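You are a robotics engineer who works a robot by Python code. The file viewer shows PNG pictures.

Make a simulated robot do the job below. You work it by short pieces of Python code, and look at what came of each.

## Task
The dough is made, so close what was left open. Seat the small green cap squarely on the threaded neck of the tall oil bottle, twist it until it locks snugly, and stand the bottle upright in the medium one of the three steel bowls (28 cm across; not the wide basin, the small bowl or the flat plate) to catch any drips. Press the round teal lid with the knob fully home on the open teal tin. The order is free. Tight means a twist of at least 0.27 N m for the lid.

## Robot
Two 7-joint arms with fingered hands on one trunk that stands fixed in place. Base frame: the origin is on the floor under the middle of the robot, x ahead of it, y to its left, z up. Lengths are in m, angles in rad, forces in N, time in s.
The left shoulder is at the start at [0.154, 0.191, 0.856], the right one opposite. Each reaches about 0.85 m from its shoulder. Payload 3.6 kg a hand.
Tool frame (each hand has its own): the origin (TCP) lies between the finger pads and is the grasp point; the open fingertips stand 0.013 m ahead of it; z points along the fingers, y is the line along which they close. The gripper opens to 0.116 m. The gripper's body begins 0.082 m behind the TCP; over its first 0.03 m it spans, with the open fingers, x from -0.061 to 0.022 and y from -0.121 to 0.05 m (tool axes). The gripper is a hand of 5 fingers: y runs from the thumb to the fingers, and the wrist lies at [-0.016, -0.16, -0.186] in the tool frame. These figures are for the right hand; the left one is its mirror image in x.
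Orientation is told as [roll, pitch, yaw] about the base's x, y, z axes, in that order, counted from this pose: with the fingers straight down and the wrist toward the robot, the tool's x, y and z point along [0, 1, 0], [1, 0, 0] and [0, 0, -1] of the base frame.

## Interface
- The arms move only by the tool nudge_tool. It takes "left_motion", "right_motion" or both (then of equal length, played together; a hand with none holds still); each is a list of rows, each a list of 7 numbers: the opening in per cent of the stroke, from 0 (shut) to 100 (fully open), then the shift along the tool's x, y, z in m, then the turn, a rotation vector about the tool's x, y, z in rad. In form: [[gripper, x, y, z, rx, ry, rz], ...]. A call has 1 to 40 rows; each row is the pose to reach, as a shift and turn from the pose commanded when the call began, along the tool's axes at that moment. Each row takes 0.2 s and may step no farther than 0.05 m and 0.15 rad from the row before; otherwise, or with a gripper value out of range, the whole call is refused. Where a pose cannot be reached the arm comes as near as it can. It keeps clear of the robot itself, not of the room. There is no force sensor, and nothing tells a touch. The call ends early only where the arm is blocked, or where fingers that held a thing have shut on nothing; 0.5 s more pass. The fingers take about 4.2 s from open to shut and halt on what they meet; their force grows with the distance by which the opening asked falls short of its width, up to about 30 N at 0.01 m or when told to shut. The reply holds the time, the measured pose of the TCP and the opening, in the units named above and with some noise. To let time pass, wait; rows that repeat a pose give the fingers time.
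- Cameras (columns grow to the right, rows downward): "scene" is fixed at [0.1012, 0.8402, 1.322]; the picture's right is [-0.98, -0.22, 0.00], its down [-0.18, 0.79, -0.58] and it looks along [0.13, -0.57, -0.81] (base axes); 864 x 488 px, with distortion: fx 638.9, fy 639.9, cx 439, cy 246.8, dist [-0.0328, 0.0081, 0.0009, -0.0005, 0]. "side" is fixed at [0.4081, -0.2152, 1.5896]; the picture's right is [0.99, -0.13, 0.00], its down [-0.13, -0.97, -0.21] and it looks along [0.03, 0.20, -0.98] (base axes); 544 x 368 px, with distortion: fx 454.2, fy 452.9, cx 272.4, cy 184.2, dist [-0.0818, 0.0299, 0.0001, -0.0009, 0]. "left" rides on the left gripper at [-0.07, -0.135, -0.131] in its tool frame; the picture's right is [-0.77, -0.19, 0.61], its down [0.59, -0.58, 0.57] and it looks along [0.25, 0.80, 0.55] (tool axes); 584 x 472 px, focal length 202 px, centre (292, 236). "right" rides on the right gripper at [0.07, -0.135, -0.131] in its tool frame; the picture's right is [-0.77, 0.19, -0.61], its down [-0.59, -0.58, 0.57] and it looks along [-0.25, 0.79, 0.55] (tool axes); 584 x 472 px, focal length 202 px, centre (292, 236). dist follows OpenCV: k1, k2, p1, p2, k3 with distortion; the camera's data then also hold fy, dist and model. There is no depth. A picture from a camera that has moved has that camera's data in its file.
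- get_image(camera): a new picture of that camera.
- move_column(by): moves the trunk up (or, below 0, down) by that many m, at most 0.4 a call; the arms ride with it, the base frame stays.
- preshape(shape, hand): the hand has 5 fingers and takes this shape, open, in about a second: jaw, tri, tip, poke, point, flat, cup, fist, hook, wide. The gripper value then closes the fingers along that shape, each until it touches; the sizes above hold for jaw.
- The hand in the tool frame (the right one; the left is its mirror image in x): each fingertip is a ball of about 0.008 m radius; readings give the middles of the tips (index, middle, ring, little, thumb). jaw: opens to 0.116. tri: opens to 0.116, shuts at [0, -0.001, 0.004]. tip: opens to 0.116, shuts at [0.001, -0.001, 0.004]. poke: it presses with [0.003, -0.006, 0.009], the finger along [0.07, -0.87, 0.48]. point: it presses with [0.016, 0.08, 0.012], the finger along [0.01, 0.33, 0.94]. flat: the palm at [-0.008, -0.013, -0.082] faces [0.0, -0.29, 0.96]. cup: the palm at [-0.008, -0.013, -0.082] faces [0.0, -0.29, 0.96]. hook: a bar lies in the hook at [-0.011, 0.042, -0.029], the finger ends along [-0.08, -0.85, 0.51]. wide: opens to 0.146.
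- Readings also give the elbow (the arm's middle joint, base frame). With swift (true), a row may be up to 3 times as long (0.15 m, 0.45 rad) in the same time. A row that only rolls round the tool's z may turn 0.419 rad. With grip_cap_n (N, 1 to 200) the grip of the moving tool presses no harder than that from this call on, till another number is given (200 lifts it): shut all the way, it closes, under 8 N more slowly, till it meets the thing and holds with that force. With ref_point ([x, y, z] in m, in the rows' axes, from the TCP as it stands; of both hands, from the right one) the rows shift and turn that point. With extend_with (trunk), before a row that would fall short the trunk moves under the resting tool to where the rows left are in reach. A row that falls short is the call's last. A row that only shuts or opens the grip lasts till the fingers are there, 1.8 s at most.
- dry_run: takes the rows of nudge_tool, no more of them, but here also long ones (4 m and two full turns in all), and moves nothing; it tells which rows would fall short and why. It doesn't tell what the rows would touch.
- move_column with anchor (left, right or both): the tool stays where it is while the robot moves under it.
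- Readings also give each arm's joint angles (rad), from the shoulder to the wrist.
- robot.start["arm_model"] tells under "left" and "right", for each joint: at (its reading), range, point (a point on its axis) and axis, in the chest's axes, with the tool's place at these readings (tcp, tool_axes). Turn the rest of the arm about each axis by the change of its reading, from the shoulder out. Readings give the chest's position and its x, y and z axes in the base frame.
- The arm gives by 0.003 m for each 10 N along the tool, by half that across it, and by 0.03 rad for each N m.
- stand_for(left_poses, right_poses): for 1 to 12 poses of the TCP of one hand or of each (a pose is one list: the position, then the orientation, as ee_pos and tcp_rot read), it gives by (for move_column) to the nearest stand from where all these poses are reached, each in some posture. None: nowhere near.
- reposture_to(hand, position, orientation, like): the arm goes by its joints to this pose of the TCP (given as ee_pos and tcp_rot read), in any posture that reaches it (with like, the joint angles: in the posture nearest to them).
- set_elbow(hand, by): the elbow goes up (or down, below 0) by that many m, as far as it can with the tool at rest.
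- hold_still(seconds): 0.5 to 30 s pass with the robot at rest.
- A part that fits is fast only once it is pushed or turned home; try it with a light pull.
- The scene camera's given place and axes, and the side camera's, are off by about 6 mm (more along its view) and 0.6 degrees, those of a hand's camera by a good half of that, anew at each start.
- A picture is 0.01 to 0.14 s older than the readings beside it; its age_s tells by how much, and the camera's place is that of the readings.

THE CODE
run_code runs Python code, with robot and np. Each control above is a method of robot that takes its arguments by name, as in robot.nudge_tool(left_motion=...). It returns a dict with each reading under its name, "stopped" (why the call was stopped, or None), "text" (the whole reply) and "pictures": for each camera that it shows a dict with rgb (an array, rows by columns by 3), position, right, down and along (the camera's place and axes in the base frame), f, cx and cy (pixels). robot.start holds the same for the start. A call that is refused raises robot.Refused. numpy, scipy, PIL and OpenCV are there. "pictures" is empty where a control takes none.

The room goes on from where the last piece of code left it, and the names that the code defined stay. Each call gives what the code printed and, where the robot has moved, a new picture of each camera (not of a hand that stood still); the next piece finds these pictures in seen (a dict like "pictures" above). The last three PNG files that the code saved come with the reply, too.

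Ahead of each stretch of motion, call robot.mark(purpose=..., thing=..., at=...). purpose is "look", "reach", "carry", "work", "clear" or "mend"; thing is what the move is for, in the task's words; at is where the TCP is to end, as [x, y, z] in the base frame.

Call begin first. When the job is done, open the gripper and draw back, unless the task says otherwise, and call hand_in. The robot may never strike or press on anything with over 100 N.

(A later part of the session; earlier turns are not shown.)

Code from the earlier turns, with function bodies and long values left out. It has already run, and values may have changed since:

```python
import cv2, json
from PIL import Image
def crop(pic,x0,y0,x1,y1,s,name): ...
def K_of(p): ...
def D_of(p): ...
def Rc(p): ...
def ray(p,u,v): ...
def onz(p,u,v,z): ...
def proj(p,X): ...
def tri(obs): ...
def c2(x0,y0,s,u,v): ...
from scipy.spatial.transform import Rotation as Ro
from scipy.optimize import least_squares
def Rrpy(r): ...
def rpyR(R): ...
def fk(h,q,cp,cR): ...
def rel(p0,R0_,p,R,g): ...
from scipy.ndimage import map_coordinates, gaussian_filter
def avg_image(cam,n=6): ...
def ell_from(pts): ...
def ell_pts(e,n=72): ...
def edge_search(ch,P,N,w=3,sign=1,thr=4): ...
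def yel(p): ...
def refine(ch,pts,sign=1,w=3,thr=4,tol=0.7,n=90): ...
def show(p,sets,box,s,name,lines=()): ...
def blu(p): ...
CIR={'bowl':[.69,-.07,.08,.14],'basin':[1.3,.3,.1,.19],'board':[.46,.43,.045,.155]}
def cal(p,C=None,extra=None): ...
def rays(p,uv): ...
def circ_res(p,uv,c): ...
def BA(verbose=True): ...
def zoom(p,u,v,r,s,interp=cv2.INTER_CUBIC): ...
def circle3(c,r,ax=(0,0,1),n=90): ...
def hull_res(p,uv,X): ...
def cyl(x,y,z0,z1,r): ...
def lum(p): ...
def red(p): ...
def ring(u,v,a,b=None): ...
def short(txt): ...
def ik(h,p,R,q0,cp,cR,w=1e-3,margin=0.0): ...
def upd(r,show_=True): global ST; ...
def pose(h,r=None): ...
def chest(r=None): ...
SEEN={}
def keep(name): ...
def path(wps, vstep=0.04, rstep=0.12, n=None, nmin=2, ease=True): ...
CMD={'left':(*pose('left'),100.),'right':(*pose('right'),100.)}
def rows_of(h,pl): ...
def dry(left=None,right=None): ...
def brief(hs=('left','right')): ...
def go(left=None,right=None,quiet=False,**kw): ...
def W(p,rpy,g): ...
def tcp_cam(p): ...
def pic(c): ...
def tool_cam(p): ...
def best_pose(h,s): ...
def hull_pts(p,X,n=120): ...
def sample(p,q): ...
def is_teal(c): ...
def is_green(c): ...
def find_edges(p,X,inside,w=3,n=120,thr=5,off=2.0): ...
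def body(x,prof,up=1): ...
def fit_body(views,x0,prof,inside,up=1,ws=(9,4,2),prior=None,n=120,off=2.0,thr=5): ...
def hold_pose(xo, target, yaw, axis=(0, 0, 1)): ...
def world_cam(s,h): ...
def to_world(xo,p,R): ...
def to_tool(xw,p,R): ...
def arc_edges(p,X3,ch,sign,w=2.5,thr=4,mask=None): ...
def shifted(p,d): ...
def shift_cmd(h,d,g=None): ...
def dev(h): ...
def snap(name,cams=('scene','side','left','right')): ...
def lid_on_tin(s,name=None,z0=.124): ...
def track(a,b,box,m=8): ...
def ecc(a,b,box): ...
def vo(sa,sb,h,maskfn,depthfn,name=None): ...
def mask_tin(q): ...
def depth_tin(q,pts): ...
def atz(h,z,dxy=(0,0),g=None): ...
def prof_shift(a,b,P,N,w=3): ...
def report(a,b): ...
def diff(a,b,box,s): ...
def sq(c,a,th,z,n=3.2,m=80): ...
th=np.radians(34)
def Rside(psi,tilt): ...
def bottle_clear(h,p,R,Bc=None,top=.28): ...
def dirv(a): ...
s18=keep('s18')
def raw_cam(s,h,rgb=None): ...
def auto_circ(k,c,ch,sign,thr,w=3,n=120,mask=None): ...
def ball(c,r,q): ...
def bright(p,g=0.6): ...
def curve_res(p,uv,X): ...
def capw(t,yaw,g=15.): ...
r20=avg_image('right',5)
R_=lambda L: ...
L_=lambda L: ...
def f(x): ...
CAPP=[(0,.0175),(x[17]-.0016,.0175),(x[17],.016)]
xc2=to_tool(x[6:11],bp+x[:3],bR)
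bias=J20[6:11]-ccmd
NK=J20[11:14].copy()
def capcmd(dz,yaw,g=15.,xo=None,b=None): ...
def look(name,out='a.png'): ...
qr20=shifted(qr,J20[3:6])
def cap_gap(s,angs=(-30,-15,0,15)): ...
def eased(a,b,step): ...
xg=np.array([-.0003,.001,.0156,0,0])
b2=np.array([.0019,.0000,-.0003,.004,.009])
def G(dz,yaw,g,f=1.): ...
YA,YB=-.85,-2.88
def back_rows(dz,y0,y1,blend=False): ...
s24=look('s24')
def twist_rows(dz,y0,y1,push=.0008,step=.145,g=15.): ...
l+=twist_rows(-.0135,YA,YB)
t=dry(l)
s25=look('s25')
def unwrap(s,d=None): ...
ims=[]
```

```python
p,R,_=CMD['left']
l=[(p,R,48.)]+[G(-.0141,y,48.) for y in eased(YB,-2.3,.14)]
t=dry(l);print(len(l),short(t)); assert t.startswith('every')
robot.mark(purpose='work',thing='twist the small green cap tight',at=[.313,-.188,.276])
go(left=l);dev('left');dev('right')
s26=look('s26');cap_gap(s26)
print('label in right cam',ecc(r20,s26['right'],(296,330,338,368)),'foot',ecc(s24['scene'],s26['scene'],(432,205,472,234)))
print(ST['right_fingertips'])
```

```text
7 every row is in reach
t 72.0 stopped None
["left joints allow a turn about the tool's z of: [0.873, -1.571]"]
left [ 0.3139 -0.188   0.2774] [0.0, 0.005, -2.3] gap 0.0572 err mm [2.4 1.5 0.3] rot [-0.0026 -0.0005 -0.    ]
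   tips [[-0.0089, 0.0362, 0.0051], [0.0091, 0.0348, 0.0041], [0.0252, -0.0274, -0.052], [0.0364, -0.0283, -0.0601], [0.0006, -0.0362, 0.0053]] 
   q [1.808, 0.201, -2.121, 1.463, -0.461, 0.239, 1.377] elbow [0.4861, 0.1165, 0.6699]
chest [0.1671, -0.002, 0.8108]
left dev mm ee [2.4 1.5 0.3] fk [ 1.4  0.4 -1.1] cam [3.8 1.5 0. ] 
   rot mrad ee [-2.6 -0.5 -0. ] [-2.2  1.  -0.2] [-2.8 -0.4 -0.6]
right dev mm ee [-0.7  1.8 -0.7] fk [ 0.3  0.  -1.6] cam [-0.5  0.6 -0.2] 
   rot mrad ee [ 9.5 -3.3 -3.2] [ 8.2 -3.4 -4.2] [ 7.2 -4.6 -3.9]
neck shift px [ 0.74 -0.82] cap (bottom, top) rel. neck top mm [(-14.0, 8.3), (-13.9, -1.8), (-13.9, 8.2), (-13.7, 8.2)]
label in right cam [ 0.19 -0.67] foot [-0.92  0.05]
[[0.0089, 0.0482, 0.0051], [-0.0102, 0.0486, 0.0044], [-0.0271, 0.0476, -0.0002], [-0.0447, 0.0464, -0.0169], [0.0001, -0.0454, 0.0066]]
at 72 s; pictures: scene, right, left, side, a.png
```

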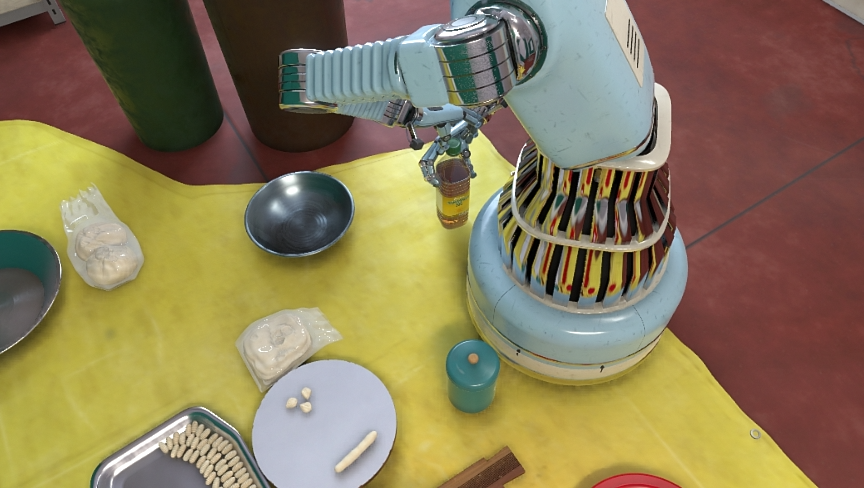

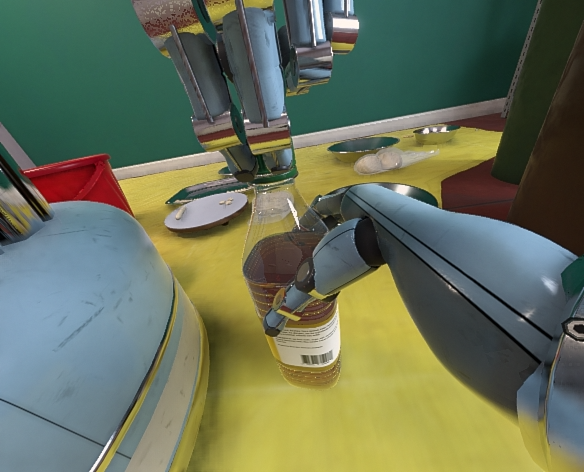

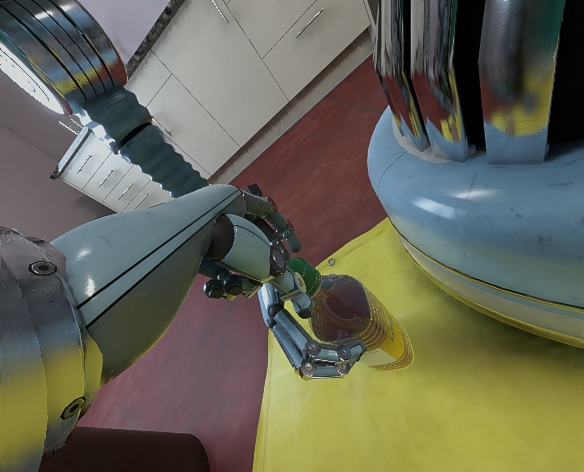

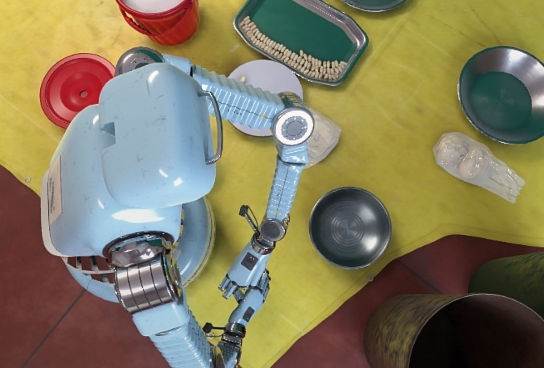

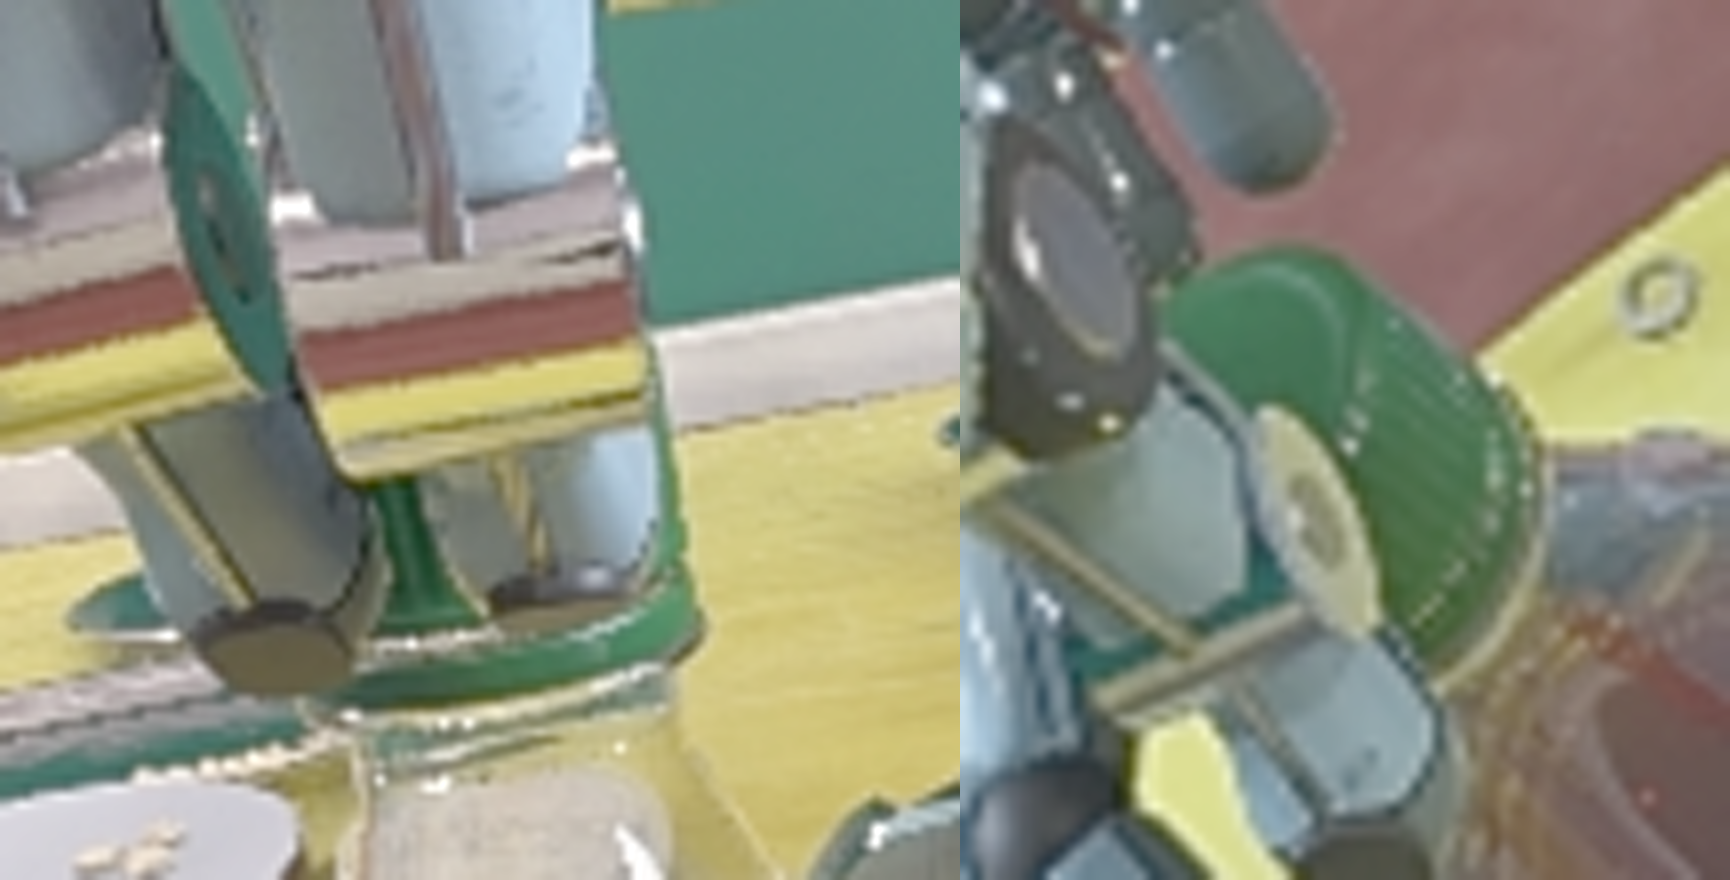

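```python
def cap_in_tool(s,pts):
    tq=tool_cam(s['left']); uv=np.array([c2(268,235,11,u-960,v) for u,v in pts]); bp,bR,_=best_pose('left',s)
    z0=bp[2]-(NK[2]-.014)
    so=least_squares(lambda x:np.r_[hull_res(tq,uv,body([*x,0,0],CAPP,-1)),(x[2]-z0)/.0005],[0,0,z0],x_scale=.01); return so.x,so.fun.std()
c26,e=cap_in_tool(s26,[(1180,288),(1215,265),(1255,248),(1295,243),(1335,252),(1375,277),(1420,315),(1470,358)]);print(c26,e)
print(cap_in_tool(s24,[(1195,268),(1235,236),(1275,216),(1315,210),(1355,221),(1395,248),(1440,290),(1485,330)]))
p,R,_=CMD['left']; d=R@np.array([c26[0]-.0003,c26[1]-.0012,c26[2]-.0145]); print(d)
l=[(p+d*.5,R,42.),(p+d,R,37.),(p+d,R,15.)]
go(left=l);dev('left');dev('right')
s27=look('s27','a.png')
def turn(base,a,g=None):
    p,R,g0=base; c=p+R@np.array([0,.0012,0]); Rz=Ro.from_rotvec([0,0,a]).as_matrix(); return (c+Rz@(p-c),Rz@R,g0 if g is None else g)
base27=CMD['left']
go(left=[turn(base27,a) for a in(-.03,-.07,-.10,-.12)]);dev('left');dev('right')
s28=look('s28','b.png');cap_gap(s28)
print('label in right cam',ecc(s27['right'],s28['right'],(296,330,338,368)),'far things in right cam',ecc(s27['right'],s28['right'],(322,120,465,178)))
```

```text
[ 0.0001 -0.0007  0.0156] 0.13485894212254246
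(array([-0.0022,  0.0019,  0.0162]), np.float64(0.201964105308156))
[ 0.0011  0.0015 -0.001 ]
t 73.7 stopped None
["left joints allow a turn about the tool's z of: [0.873, -1.571]"]
left [ 0.3152 -0.1882  0.276 ] [-0.002, 0.0, -2.299] gap 0.0257 err mm [ 2.6 -0.2 -0.1] rot [-0.005   0.0043  0.001 ]
   tips [[-0.0102, 0.0221, 0.0052], [0.0087, 0.0233, 0.0054], [0.0248, -0.0281, -0.0589], [0.0369, -0.0281, -0.0671], [-0.0006, -0.023, 0.0045]] 
   q [1.798, 0.209, -2.114, 1.457, -0.464, 0.246, 1.367] elbow [0.4879, 0.1174, 0.6671]
chest [0.167, -0.0019, 0.8108]
left dev mm ee [ 2.6 -0.2 -0.1] fk [ 2.4 -0.3 -1.2] cam [ 3.   1.9 -0.7] 
   rot mrad ee [-5.   4.3  1. ] [-7.3  1.6  2.2] [-6.3  3.3  1. ]
right dev mm ee [-0.9  1.6 -0.7] fk [ 0.3  0.1 -1.5] cam [-0.8  0.3 -0.1] 
   rot mrad ee [ 9.5 -3.3 -5.2] [ 8.1 -3.4 -4.2] [ 6.8 -5.1 -4.8]
t 74.9 stopped None
["left joints allow a turn about the tool's z of: [0.698, -1.571]"]
left [ 0.3155 -0.1886  0.2763] [-0.002, -0.001, -2.411] gap 0.0262 err mm [ 2.8 -0.5  0.2] rot [-0.0051  0.0056  0.009 ]
   tips [[-0.0102, 0.0221, 0.0052], [0.01, 0.0234, 0.0051], [0.0266, -0.0246, -0.0652], [0.0372, -0.027, -0.0717], [-0.0005, -0.0223, 0.0044]] 
   q [1.799, 0.176, -2.098, 1.379, -0.48, 0.384, 1.321] elbow [0.4836, 0.1088, 0.6671]
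chest [0.167, -0.002, 0.8109]
left dev mm ee [ 2.8 -0.5  0.2] fk [ 1.6 -0.3 -1. ] cam [ 3.5 -0.7 -0.9] 
   rot mrad ee [-5.1  5.6  9. ] [-7.3  7.1  8.6] [-6.3  7.5  9.9]
right dev mm ee [-1.1  1.5 -0.8] fk [-0.8  0.5 -1.6] cam [-0.9  0.9  0.2] 
   rot mrad ee [  8.4  -5.3 -12.2] [  9.1  -5.1 -10.4] [  7.5  -7.3 -12.3]
neck shift px [ 0.13 -1.17] cap (bottom, top) rel. neck top mm [(-14.1, 9.0), (-14.0, 2.9), (-14.0, 2.9), (-14.1, 2.7)]
label in right cam [-0.25  0.14] far things in right cam [-1.86  0.55]
at 75 s; pictures: scene, left, side, a.png, b.png
```

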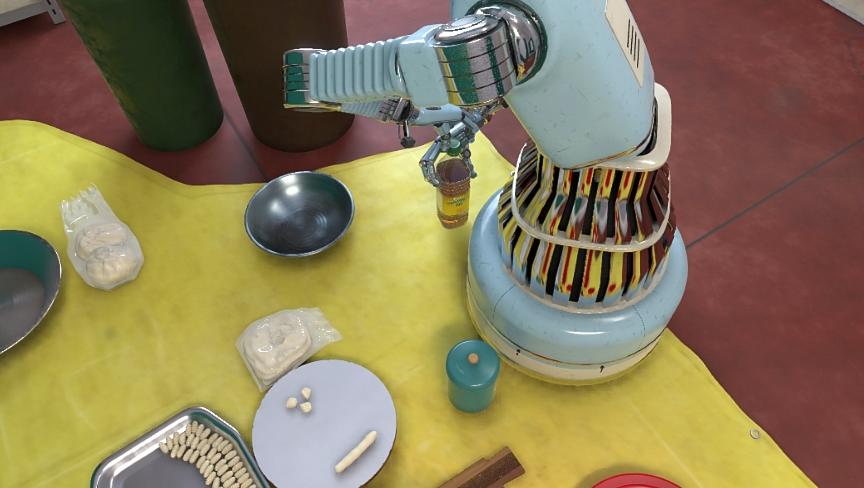

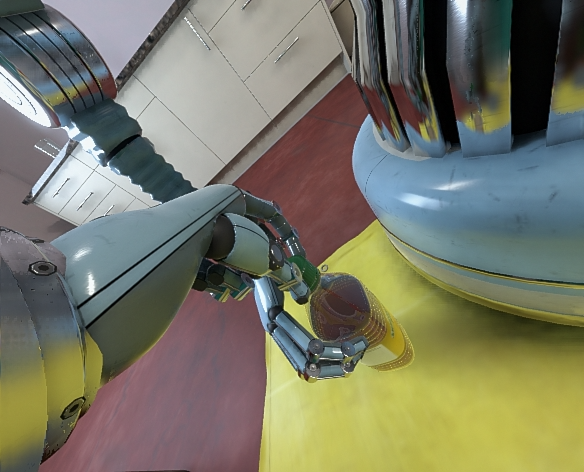

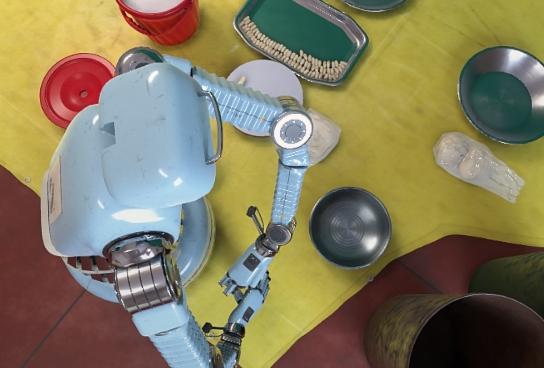

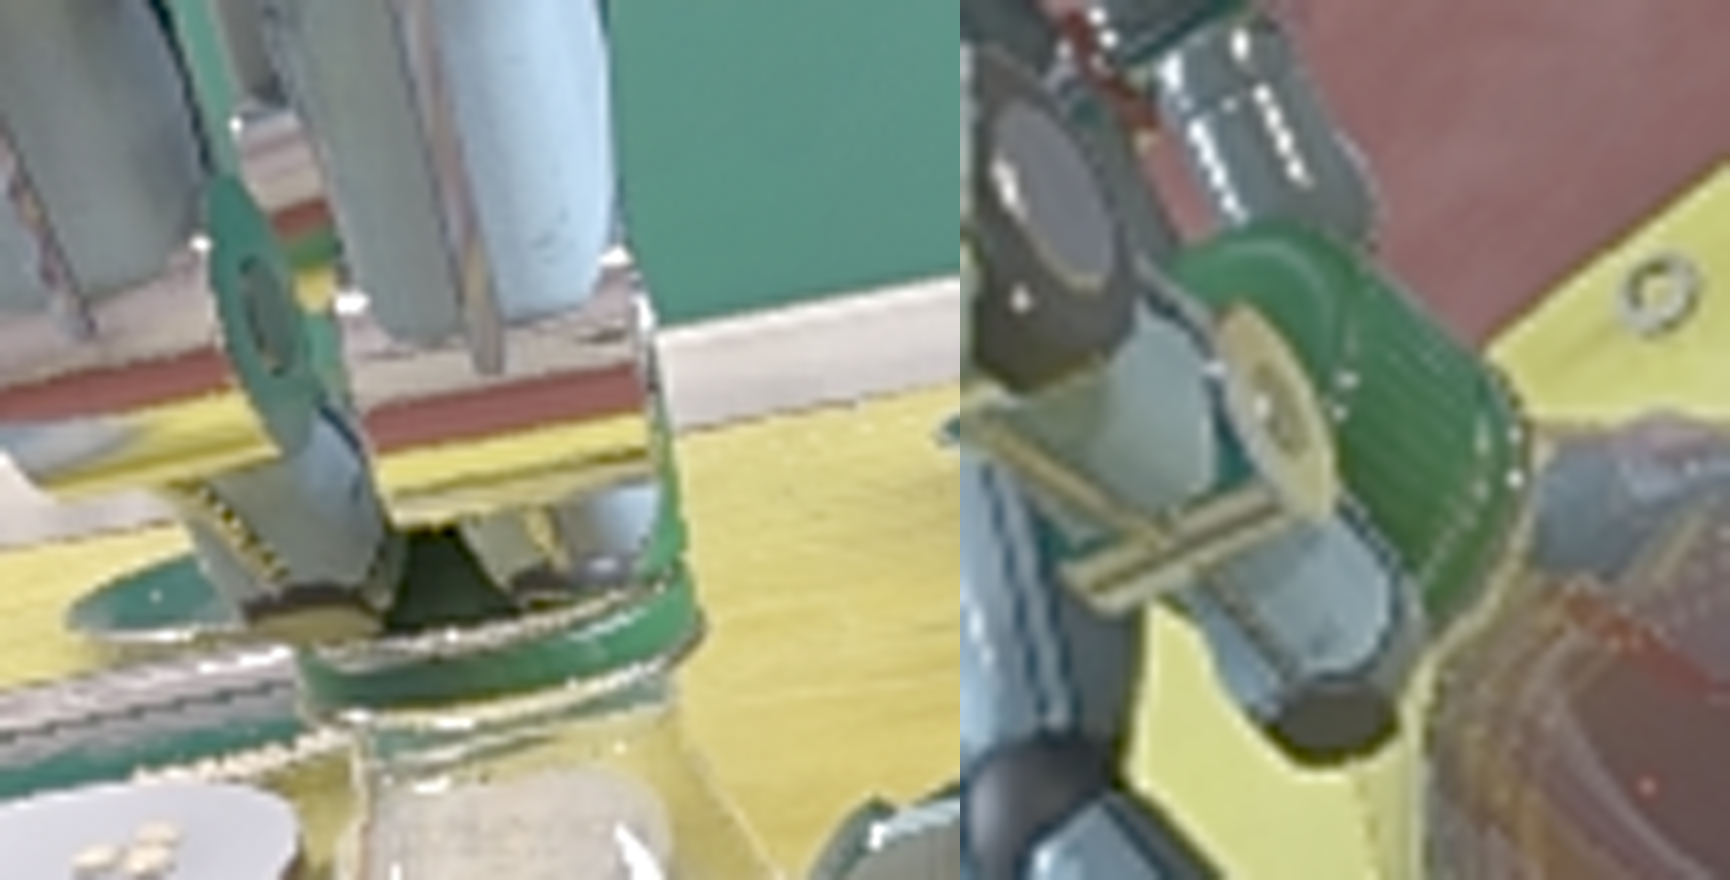

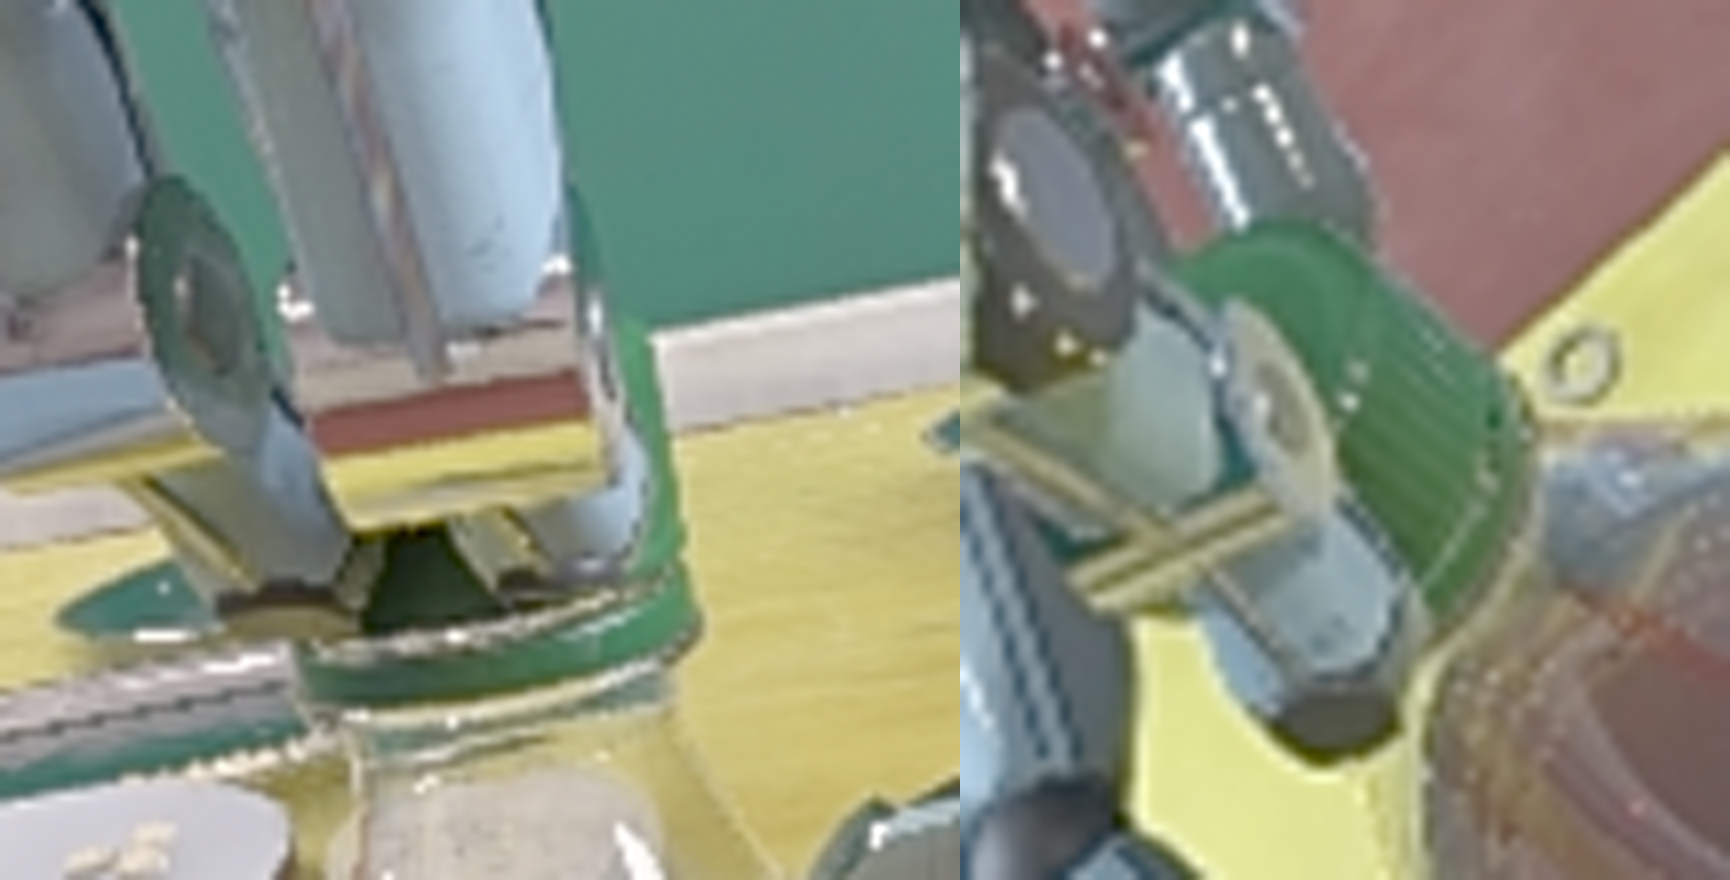

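```python
def ribs(s,c):
    tq=tool_cam(s['left']); angs=np.arange(120,260,.25); out=[]
    hs=np.arange(.016,0,-.0001)
    for a in angs: out.append(sample(s['left'],proj(tq,np.array(c)+.0175*dirv(a)-np.outer(hs,[0,0,1]))))
    return np.array(out).transpose(1,0,2),angs
c27,e=cap_in_tool(s27,[(1175,258),(1210,236),(1250,222),(1290,221),(1330,234),(1370,262),(1420,305),(1470,348)]);print(c27,e)
c28,e=cap_in_tool(s28,[(1180,262),(1215,238),(1255,223),(1295,221),(1335,234),(1375,260),(1425,303),(1480,350)]);print(c28,e)
ims=[]
for s,c in((s27,c27),(s28,c28)):
    U,angs=ribs(s,c); Gc=U[...,1]; Gc=Gc-gaussian_filter(Gc,(0,25)); ims.append(np.clip(128+12*Gc,0,255).astype(np.uint8))
    pr_=Gc[25:120].mean(0); m=(angs>165)&(angs<215)
    best=max(((abs(np.sum(pr_[m]*np.exp(-1j*np.radians(angs[m])*n))),n) for n in range(24,70)))
    print(best,[(n,round(-np.degrees(np.angle(np.sum(pr_[m]*np.exp(-1j*np.radians(angs[m]-190)*n))))/n,2)) for n in(40,44,48)])
Image.fromarray(cv2.resize(np.vstack(ims),None,fx=2,fy=2)).save('a.png')
```

```text
[0.0001 0.0014 0.0141] 0.25566355675343977
[-0.0006  0.0008  0.0142] 0.2822269084317412
(np.float64(102.67232792804401), 39) [(40, np.float64(4.22)), (44, np.float64(-3.4)), (48, np.float64(-1.9))]
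(np.float64(154.81056084354583), 37) [(40, np.float64(-2.1)), (44, np.float64(-0.81)), (48, np.float64(0.26))]
at 75 s; pictures: a.png
```

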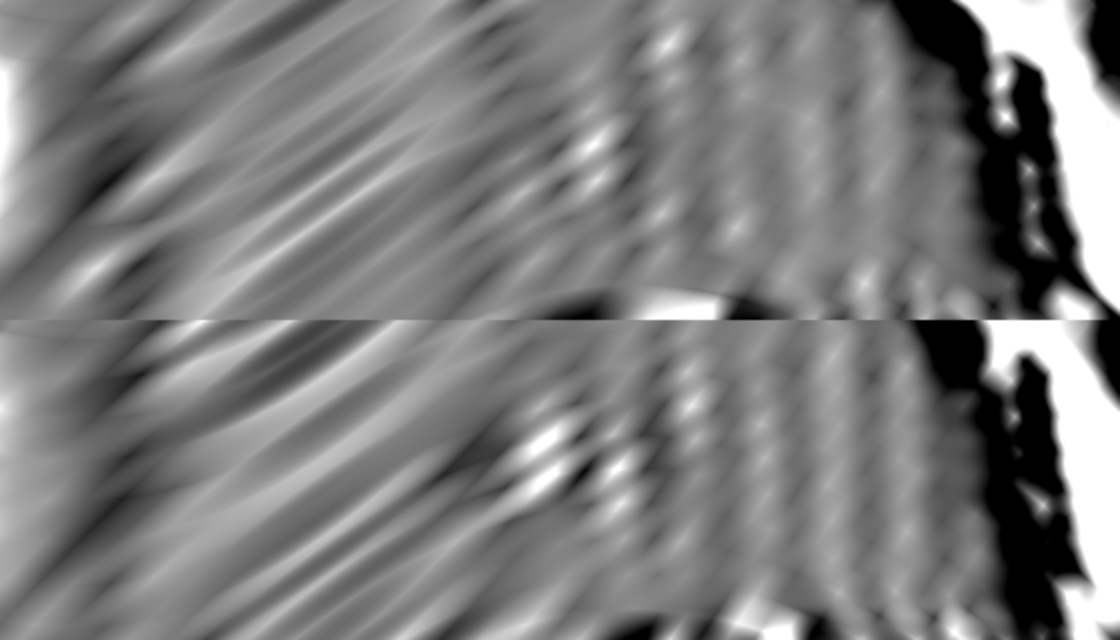

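```python
b28=CMD['left']
go(left=[turn(b28,0,0.)]+[turn(b28,a,0.) for a in(-.04,-.09,-.12)]);dev('left');dev('right')
s29=look('s29','a.png');cap_gap(s29)
print('label in right cam',ecc(s27['right'],s29['right'],(296,330,338,368)),'far things in right cam',ecc(s27['right'],s29['right'],(322,120,465,178)),ecc(s26['right'],s27['right'],(322,120,465,178)))
```

```text
t 76.2 stopped None
["left joints allow a turn about the tool's z of: [0.524, -1.745]"]
left [ 0.3148 -0.1882  0.2761] [0.003, -0.002, -2.525] gap 0.0255 err mm [ 2. -0.  0.] rot [-0.0091  0.0041  0.015 ]
   tips [[-0.0102, 0.0221, 0.0052], [0.0088, 0.0221, 0.0043], [0.0266, -0.0246, -0.0652], [0.0372, -0.027, -0.0717], [-0.0022, -0.0236, 0.0041]] 
   q [1.785, 0.143, -2.063, 1.297, -0.553, 0.524, 1.306] elbow [0.4767, 0.1015, 0.6614]
chest [0.1667, -0.002, 0.8113]
left dev mm ee [ 2. -0.  0.] fk [ 1.4 -0.8 -0.7] cam [ 2.7  0.8 -0.5] 
   rot mrad ee [-9.1  4.1 15. ] [-9.4  4.6 12.1] [-9.5  4.  11.8]
right dev mm ee [-1.2  1.8 -1. ] fk [ 0.2  1.  -1.8] cam [-0.2  0.5 -0.2] 
   rot mrad ee [  7.5  -9.4 -17.3] [  9.   -8.4 -18.7] [  6.8 -10.8 -20.2]
neck shift px [ 0.2  -1.69] cap (bottom, top) rel. neck top mm [(-13.9, 3.0), (-13.9, 3.1), (-14.0, 8.9), (-14.0, 3.6)]
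label in right cam [-0.72  0.53] far things in right cam [-3.65  1.2 ] [-0.26  0.08]
at 76 s; pictures: scene, left, side, a.png
```

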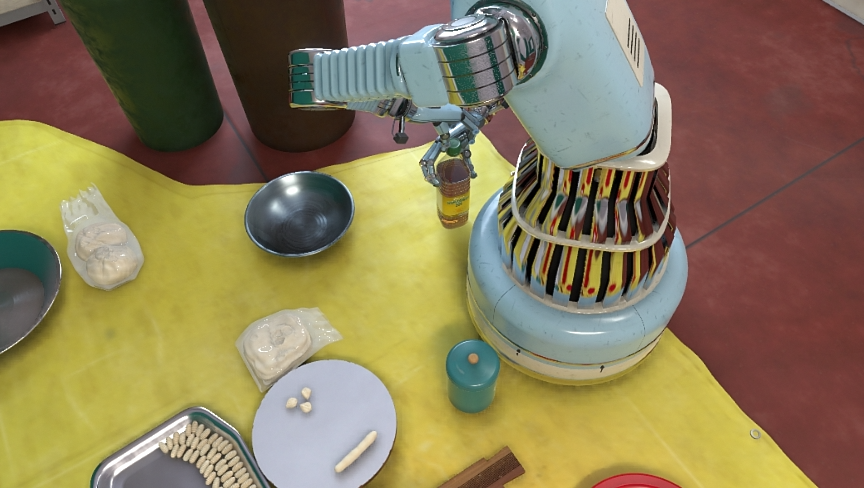

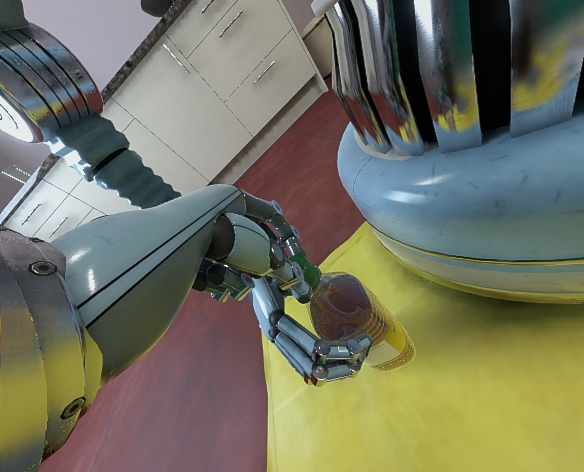

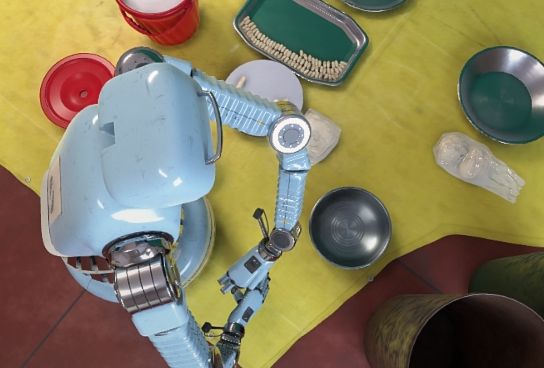

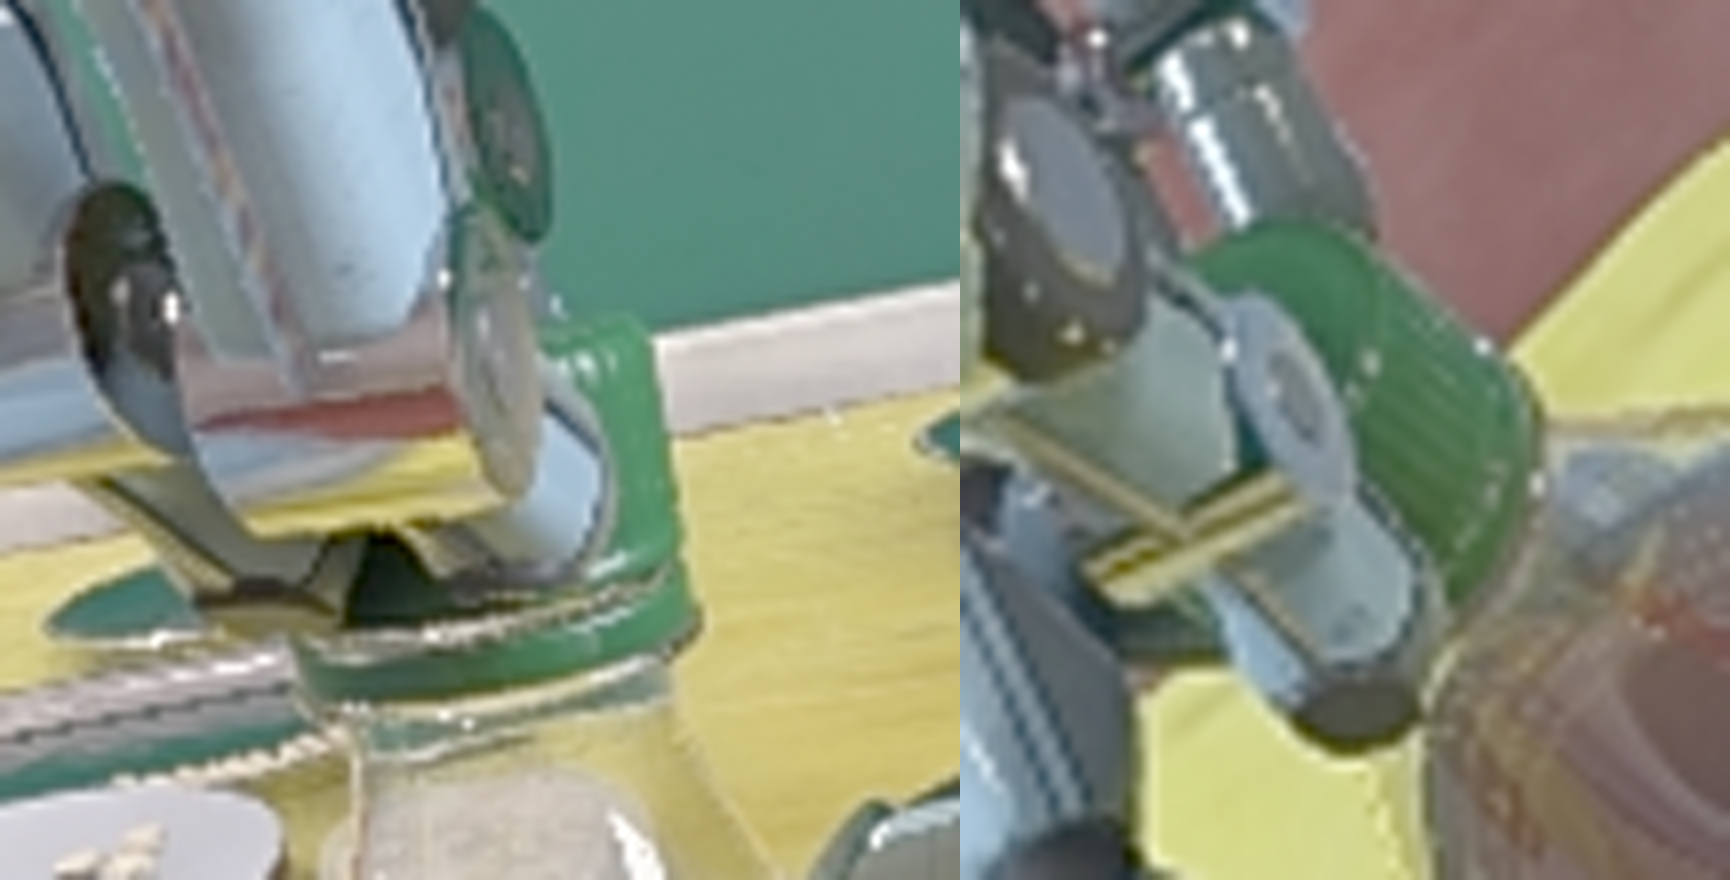

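```python
c29,e=cap_in_tool(s29,[(1190,260),(1225,236),(1265,222),(1305,222),(1345,235),(1385,261),(1435,303),(1490,348)])
for s,c in((s27,c27),(s28,c28),(s29,c29)):
    U,angs=ribs(s,c); Gc=U[...,1]; Gc=Gc-gaussian_filter(Gc,(0,25)); pr_=Gc[25:120].mean(0); m=(angs>198)&(angs<229)
    print('rib phase deg',round(-np.degrees(np.angle(np.sum(pr_[m]*np.exp(-1j*np.radians(angs[m]-210)*40))))/40,2))
p,R,_=CMD['left']
lw=[(p,R,48.),(p+[.002,.003,.045],Rrpy([0,0,-2.42]),50.),W([.39,.03,.40],[0,0,-1.4],55),W([.44,.25,.42],[0,0,-.5],60)]
l=[(p,R,48.)]+path(lw,vstep=.04,rstep=.13)
pr,Rr,gr=CMD['right']; rest_cmd=CMD['right']
r=[CMD['right']]*(len(l)-4)+[(pr+[0,0,d],Rr,gr) for d in(.004,.012,.022,.03)]
t=dry(l,r);print(len(l),[x[:300] for x in t.split('\n') if 'fingertips at' not in x]); print(np.array([x[0] for x in l])[:7]); assert t.startswith('every')
robot.mark(purpose='clear',thing='small green cap',at=[.44,.25,.42])
go(left=l,right=r);dev('right')
s30=look('s30','a.png');cap_gap(s30)
print('label in right cam',ecc(r20,s30['right'],(296,330,338,368)))
```

```text
rib phase deg 2.36
rib phase deg -3.82
rib phase deg -0.66
19 ['every row is in reach']
[[ 0.3128 -0.1882  0.2761]
 [ 0.3131 -0.1879  0.2898]
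 [ 0.3145 -0.1857  0.3179]
 [ 0.3184 -0.1777  0.3362]
 [ 0.3254 -0.1604  0.3511]
 [ 0.3348 -0.1355  0.3636]
 [ 0.3459 -0.1053  0.3739]]
t 81.5 stopped None
["left joints allow a turn about the tool's z of: [0.175, -0.175]", "right joints allow a turn about the tool's z of: [0.698, -0.349]"]
left [0.442  0.2519 0.4185] [-0.004, 0.004, -0.499] gap 0.0694 err mm [ 2.   1.9 -1.5] rot [-0.0016  0.0054  0.001 ]
   tips [[-0.0092, 0.0428, 0.0052], [0.0088, 0.042, 0.0039], [0.0252, -0.0268, -0.0501], [0.0371, -0.0286, -0.0608], [-0.0001, -0.0422, 0.0047]] 
   q [1.398, 1.866, -2.054, 2.407, -1.009, -0.623, 2.21] elbow [0.2692, 0.4932, 0.8493]
right [ 0.3077 -0.1927  0.1916] [0.844, -0.033, 0.591] gap 0.0891 err mm [-1.5 -0.2 -1. ] rot [ 0.0036  0.0036 -0.0022]
   tips [[0.0083, 0.0484, 0.0049], [-0.0097, 0.0481, 0.0053], [-0.0278, 0.0463, -0.0001], [-0.0447, 0.0464, -0.0169], [-0.0003, -0.0464, 0.0058]] 
   q [0.579, 0.979, -1.417, 1.068, 0.466, 0.969, 0.984] elbow [0.2296, -0.4202, 0.5853]
chest [0.1672, -0.0018, 0.8112]
right dev mm ee [-1.5 -0.2 -1. ] fk [-0.9 -0.1 -2.5] cam [-2.8  0.  -0.7] 
   rot mrad ee [ 3.6  3.6 -2.2] [ 4.1  2.1 -4.3] [ 2.3  1.1 -4.3]
neck shift px [-0.25 -0.58] cap (bottom, top) rel. neck top mm [(-14.0, 2.1), (-14.0, 2.2), (-14.0, 2.1), (-14.0, 1.2)]
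label in right cam [1.67 0.3 ]
at 81 s; pictures: scene, right, left, side, a.png
```

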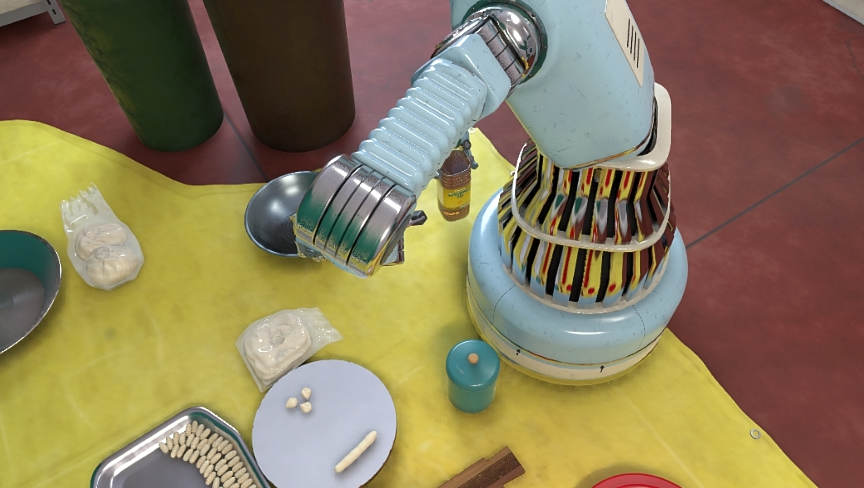

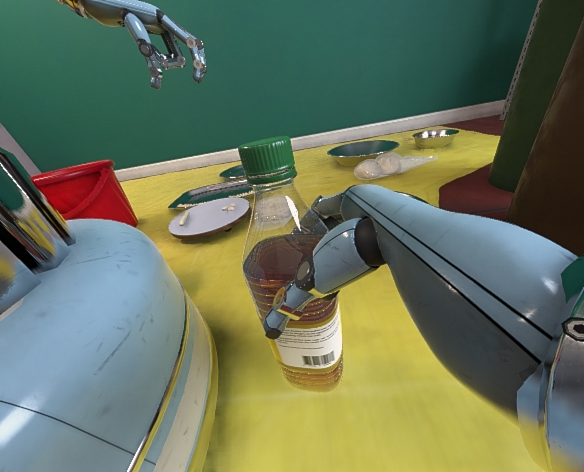

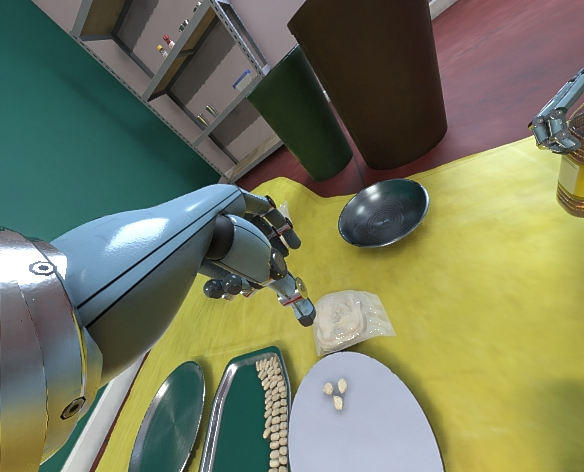

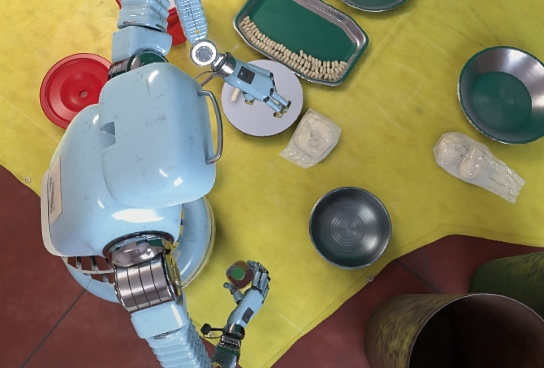

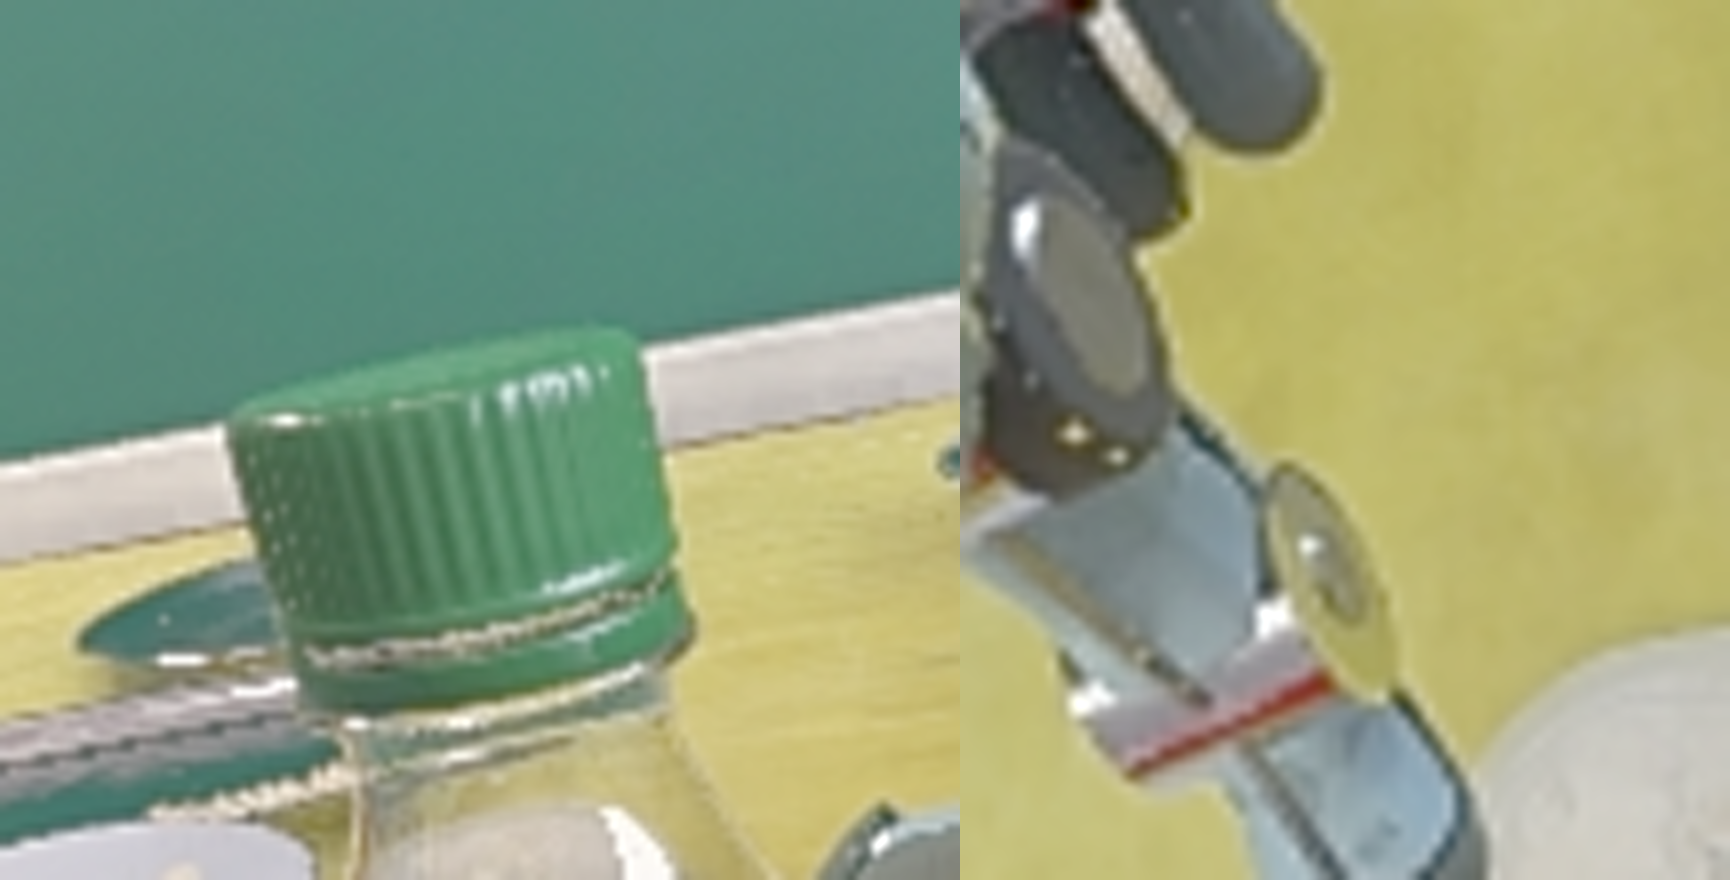

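```python
pr0,Rr0,gr=rest_cmd; Bc=np.array([.3135,-.189,0.]); BW=np.array([.6922,-.0800,0.])
def bot(c,dyaw,fix=1.):
    Rz=Ro.from_euler('z',dyaw,degrees=True).as_matrix(); Rt=Ro.from_rotvec(0.008*fix*dirv(45)).as_matrix()
    return (np.array(c)+Rz@(pr0-Bc),Rz@Rt@Rr0,gr)
rw=[CMD['right'],bot([.37,-.175,.085],-12),bot([.52,-.13,.11],-38),bot([.655,-.091,.085],-58),bot(BW+[0,0,.045],-62),bot(BW+[0,0,.016],-62)]
r=path(rw,vstep=.028,rstep=.09)
print(np.array([np.r_[x[0],np.linalg.norm(x[0][:2]-BW[:2]),x[0][2]-pr0[2]] for x in r]))
t=dry(right=r+[bot(BW+[0,0,-.004],-62)]);print(len(r),short(t)); assert t.startswith('every')
robot.mark(purpose='carry',thing='tall oil bottle into the medium steel bowl',at=[float(v) for v in bot(BW,-62)[0]])
go(right=r);dev('right')
s31=snap('s31')
print('label',ecc(r20,s31['right'],(296,330,338,368)),'cap',ecc(s30['right'],s31['right'],(246,145,290,182)))
```

```text
[[ 0.3144 -0.1912  0.1998  0.3938  0.0372]
 [ 0.327  -0.188   0.2162  0.3809  0.0536]
 [ 0.3462 -0.1828  0.2363  0.361   0.0737]
 [ 0.3672 -0.1769  0.2483  0.3392  0.0857]
 [ 0.3904 -0.17    0.2554  0.3149  0.0928]
 [ 0.4157 -0.162   0.2615  0.2884  0.0989]
 [ 0.4423 -0.1533  0.2665  0.2604  0.1039]
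 [ 0.4695 -0.1445  0.2701  0.2318  0.1075]
 [ 0.4965 -0.1358  0.2722  0.2035  0.1096]
 [ 0.5228 -0.1276  0.2725  0.176   0.1099]
 [ 0.5498 -0.1193  0.2707  0.1478  0.1081]
 [ 0.5773 -0.111   0.267   0.1191  0.1044]
 [ 0.6041 -0.103   0.2617  0.091   0.0991]
 [ 0.6293 -0.0954  0.2549  0.0648  0.0923]
 [ 0.6517 -0.0886  0.2468  0.0414  0.0842]
 [ 0.6754 -0.0815  0.2298  0.0169  0.0672]
 [ 0.6871 -0.0779  0.2063  0.0055  0.0437]
 [ 0.6871 -0.0779  0.1875  0.0055  0.0249]
 [ 0.6871 -0.0779  0.1786  0.0055  0.016 ]]
19 every row is in reach
t 85.7 stopped None
["right joints allow a turn about the tool's z of: [0.0, -0.175]"]
right [ 0.6861 -0.0757  0.1762] [0.85, -0.032, -0.491] gap 0.0892 err mm [-1.   2.2 -2.4] rot [ 0.003  -0.0011 -0.0019]
   tips [[0.0083, 0.0484, 0.0049], [-0.0097, 0.0481, 0.0053], [-0.0283, 0.0468, -0.0009], [-0.0447, 0.0464, -0.0169], [-0.0003, -0.0464, 0.0058]] 
   q [0.808, 0.173, -0.367, 0.682, 1.019, 0.391, 0.372] elbow [0.2912, -0.2004, 0.4949]
chest [0.1684, -0.0005, 0.811]
right dev mm ee [-1.   2.2 -2.4] fk [-0.1  0.5 -4.5] cam [ 0.1  1.8 -0.9] 
   rot mrad ee [ 3.  -1.1 -1.9] [ 4.4  1.4 -2.6] [ 1.5 -1.  -2.7]
label [2.84 0.23] cap [-0.52  0.48]
at 86 s; pictures: scene, right, side
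```

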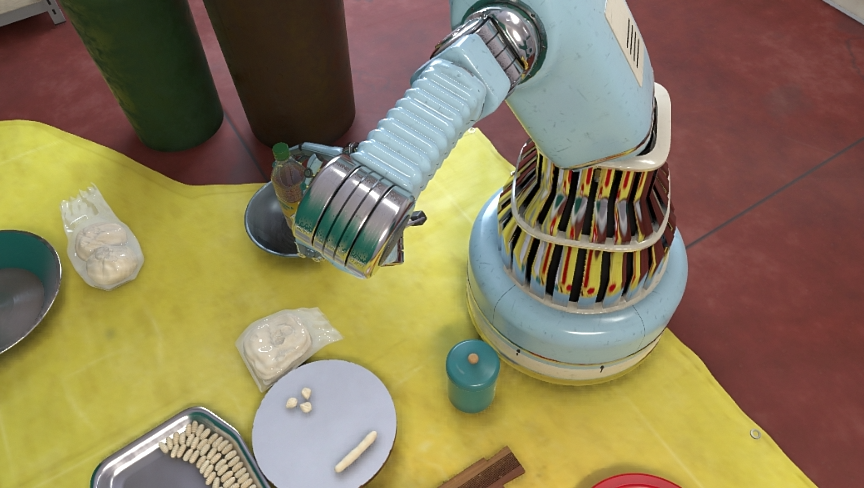

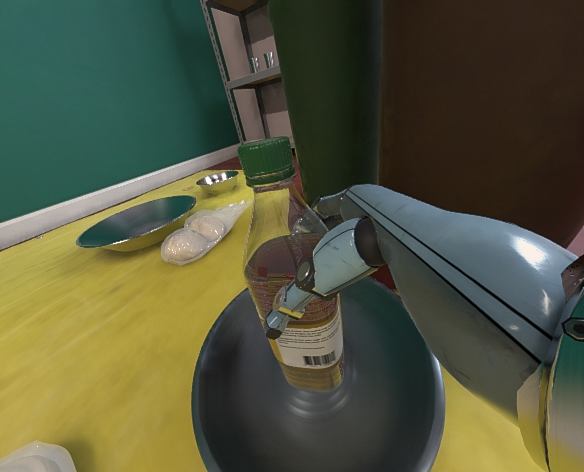

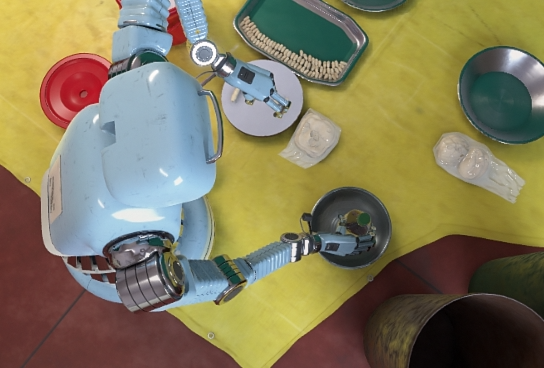

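```python
r=[bot(BW+[0,0,dz],-62,f) for dz,f in((.011,1.8),(.006,2.4),(.003,2.6),(.0005,2.6))]
go(right=r);dev('right')
s32=snap('s32')
print('label',ecc(r20,s32['right'],(296,330,338,368)),'cap',ecc(s30['right'],s32['right'],(246,145,290,182)))
qr=world_cam(s32,'right')
show(bright(qr),[proj(qr,sq(BW,.039,th-np.radians(62),.012)),proj(qr,circle3(CIR['bowl'][:3],CIR['bowl'][3]))],(180,120,460,472),3,'a.png');
```

```text
t 86.8 stopped None
["right joints allow a turn about the tool's z of: [0.0, 0.0]"]
right [ 0.688  -0.0776  0.1677] [0.867, -0.035, -0.49] gap 0.0891 err mm [0.9 0.3 4.6] rot [ 0.0044 -0.008  -0.0004]
   tips [[0.0083, 0.0484, 0.0049], [-0.0097, 0.0481, 0.0053], [-0.027, 0.0467, -0.0009], [-0.0447, 0.0464, -0.0169], [0.0008, -0.0471, 0.0064]] 
   q [0.901, 0.169, -0.487, 0.475, 0.963, 0.501, 0.579] elbow [0.3155, -0.1893, 0.5029]
chest [0.1659, 0.0002, 0.8111]
right dev mm ee [0.9 0.3 4.6] fk [0.8 0.8 1.2] cam [0.2 0.7 3.2] 
   rot mrad ee [ 4.4 -8.  -0.4] [ 1.  -7.3 -0.4] [-0.2 -4.5 -1.5]
label [2.05 0.37] cap [-1.3  -1.51]
at 87 s; pictures: scene, right, side, a.png
```

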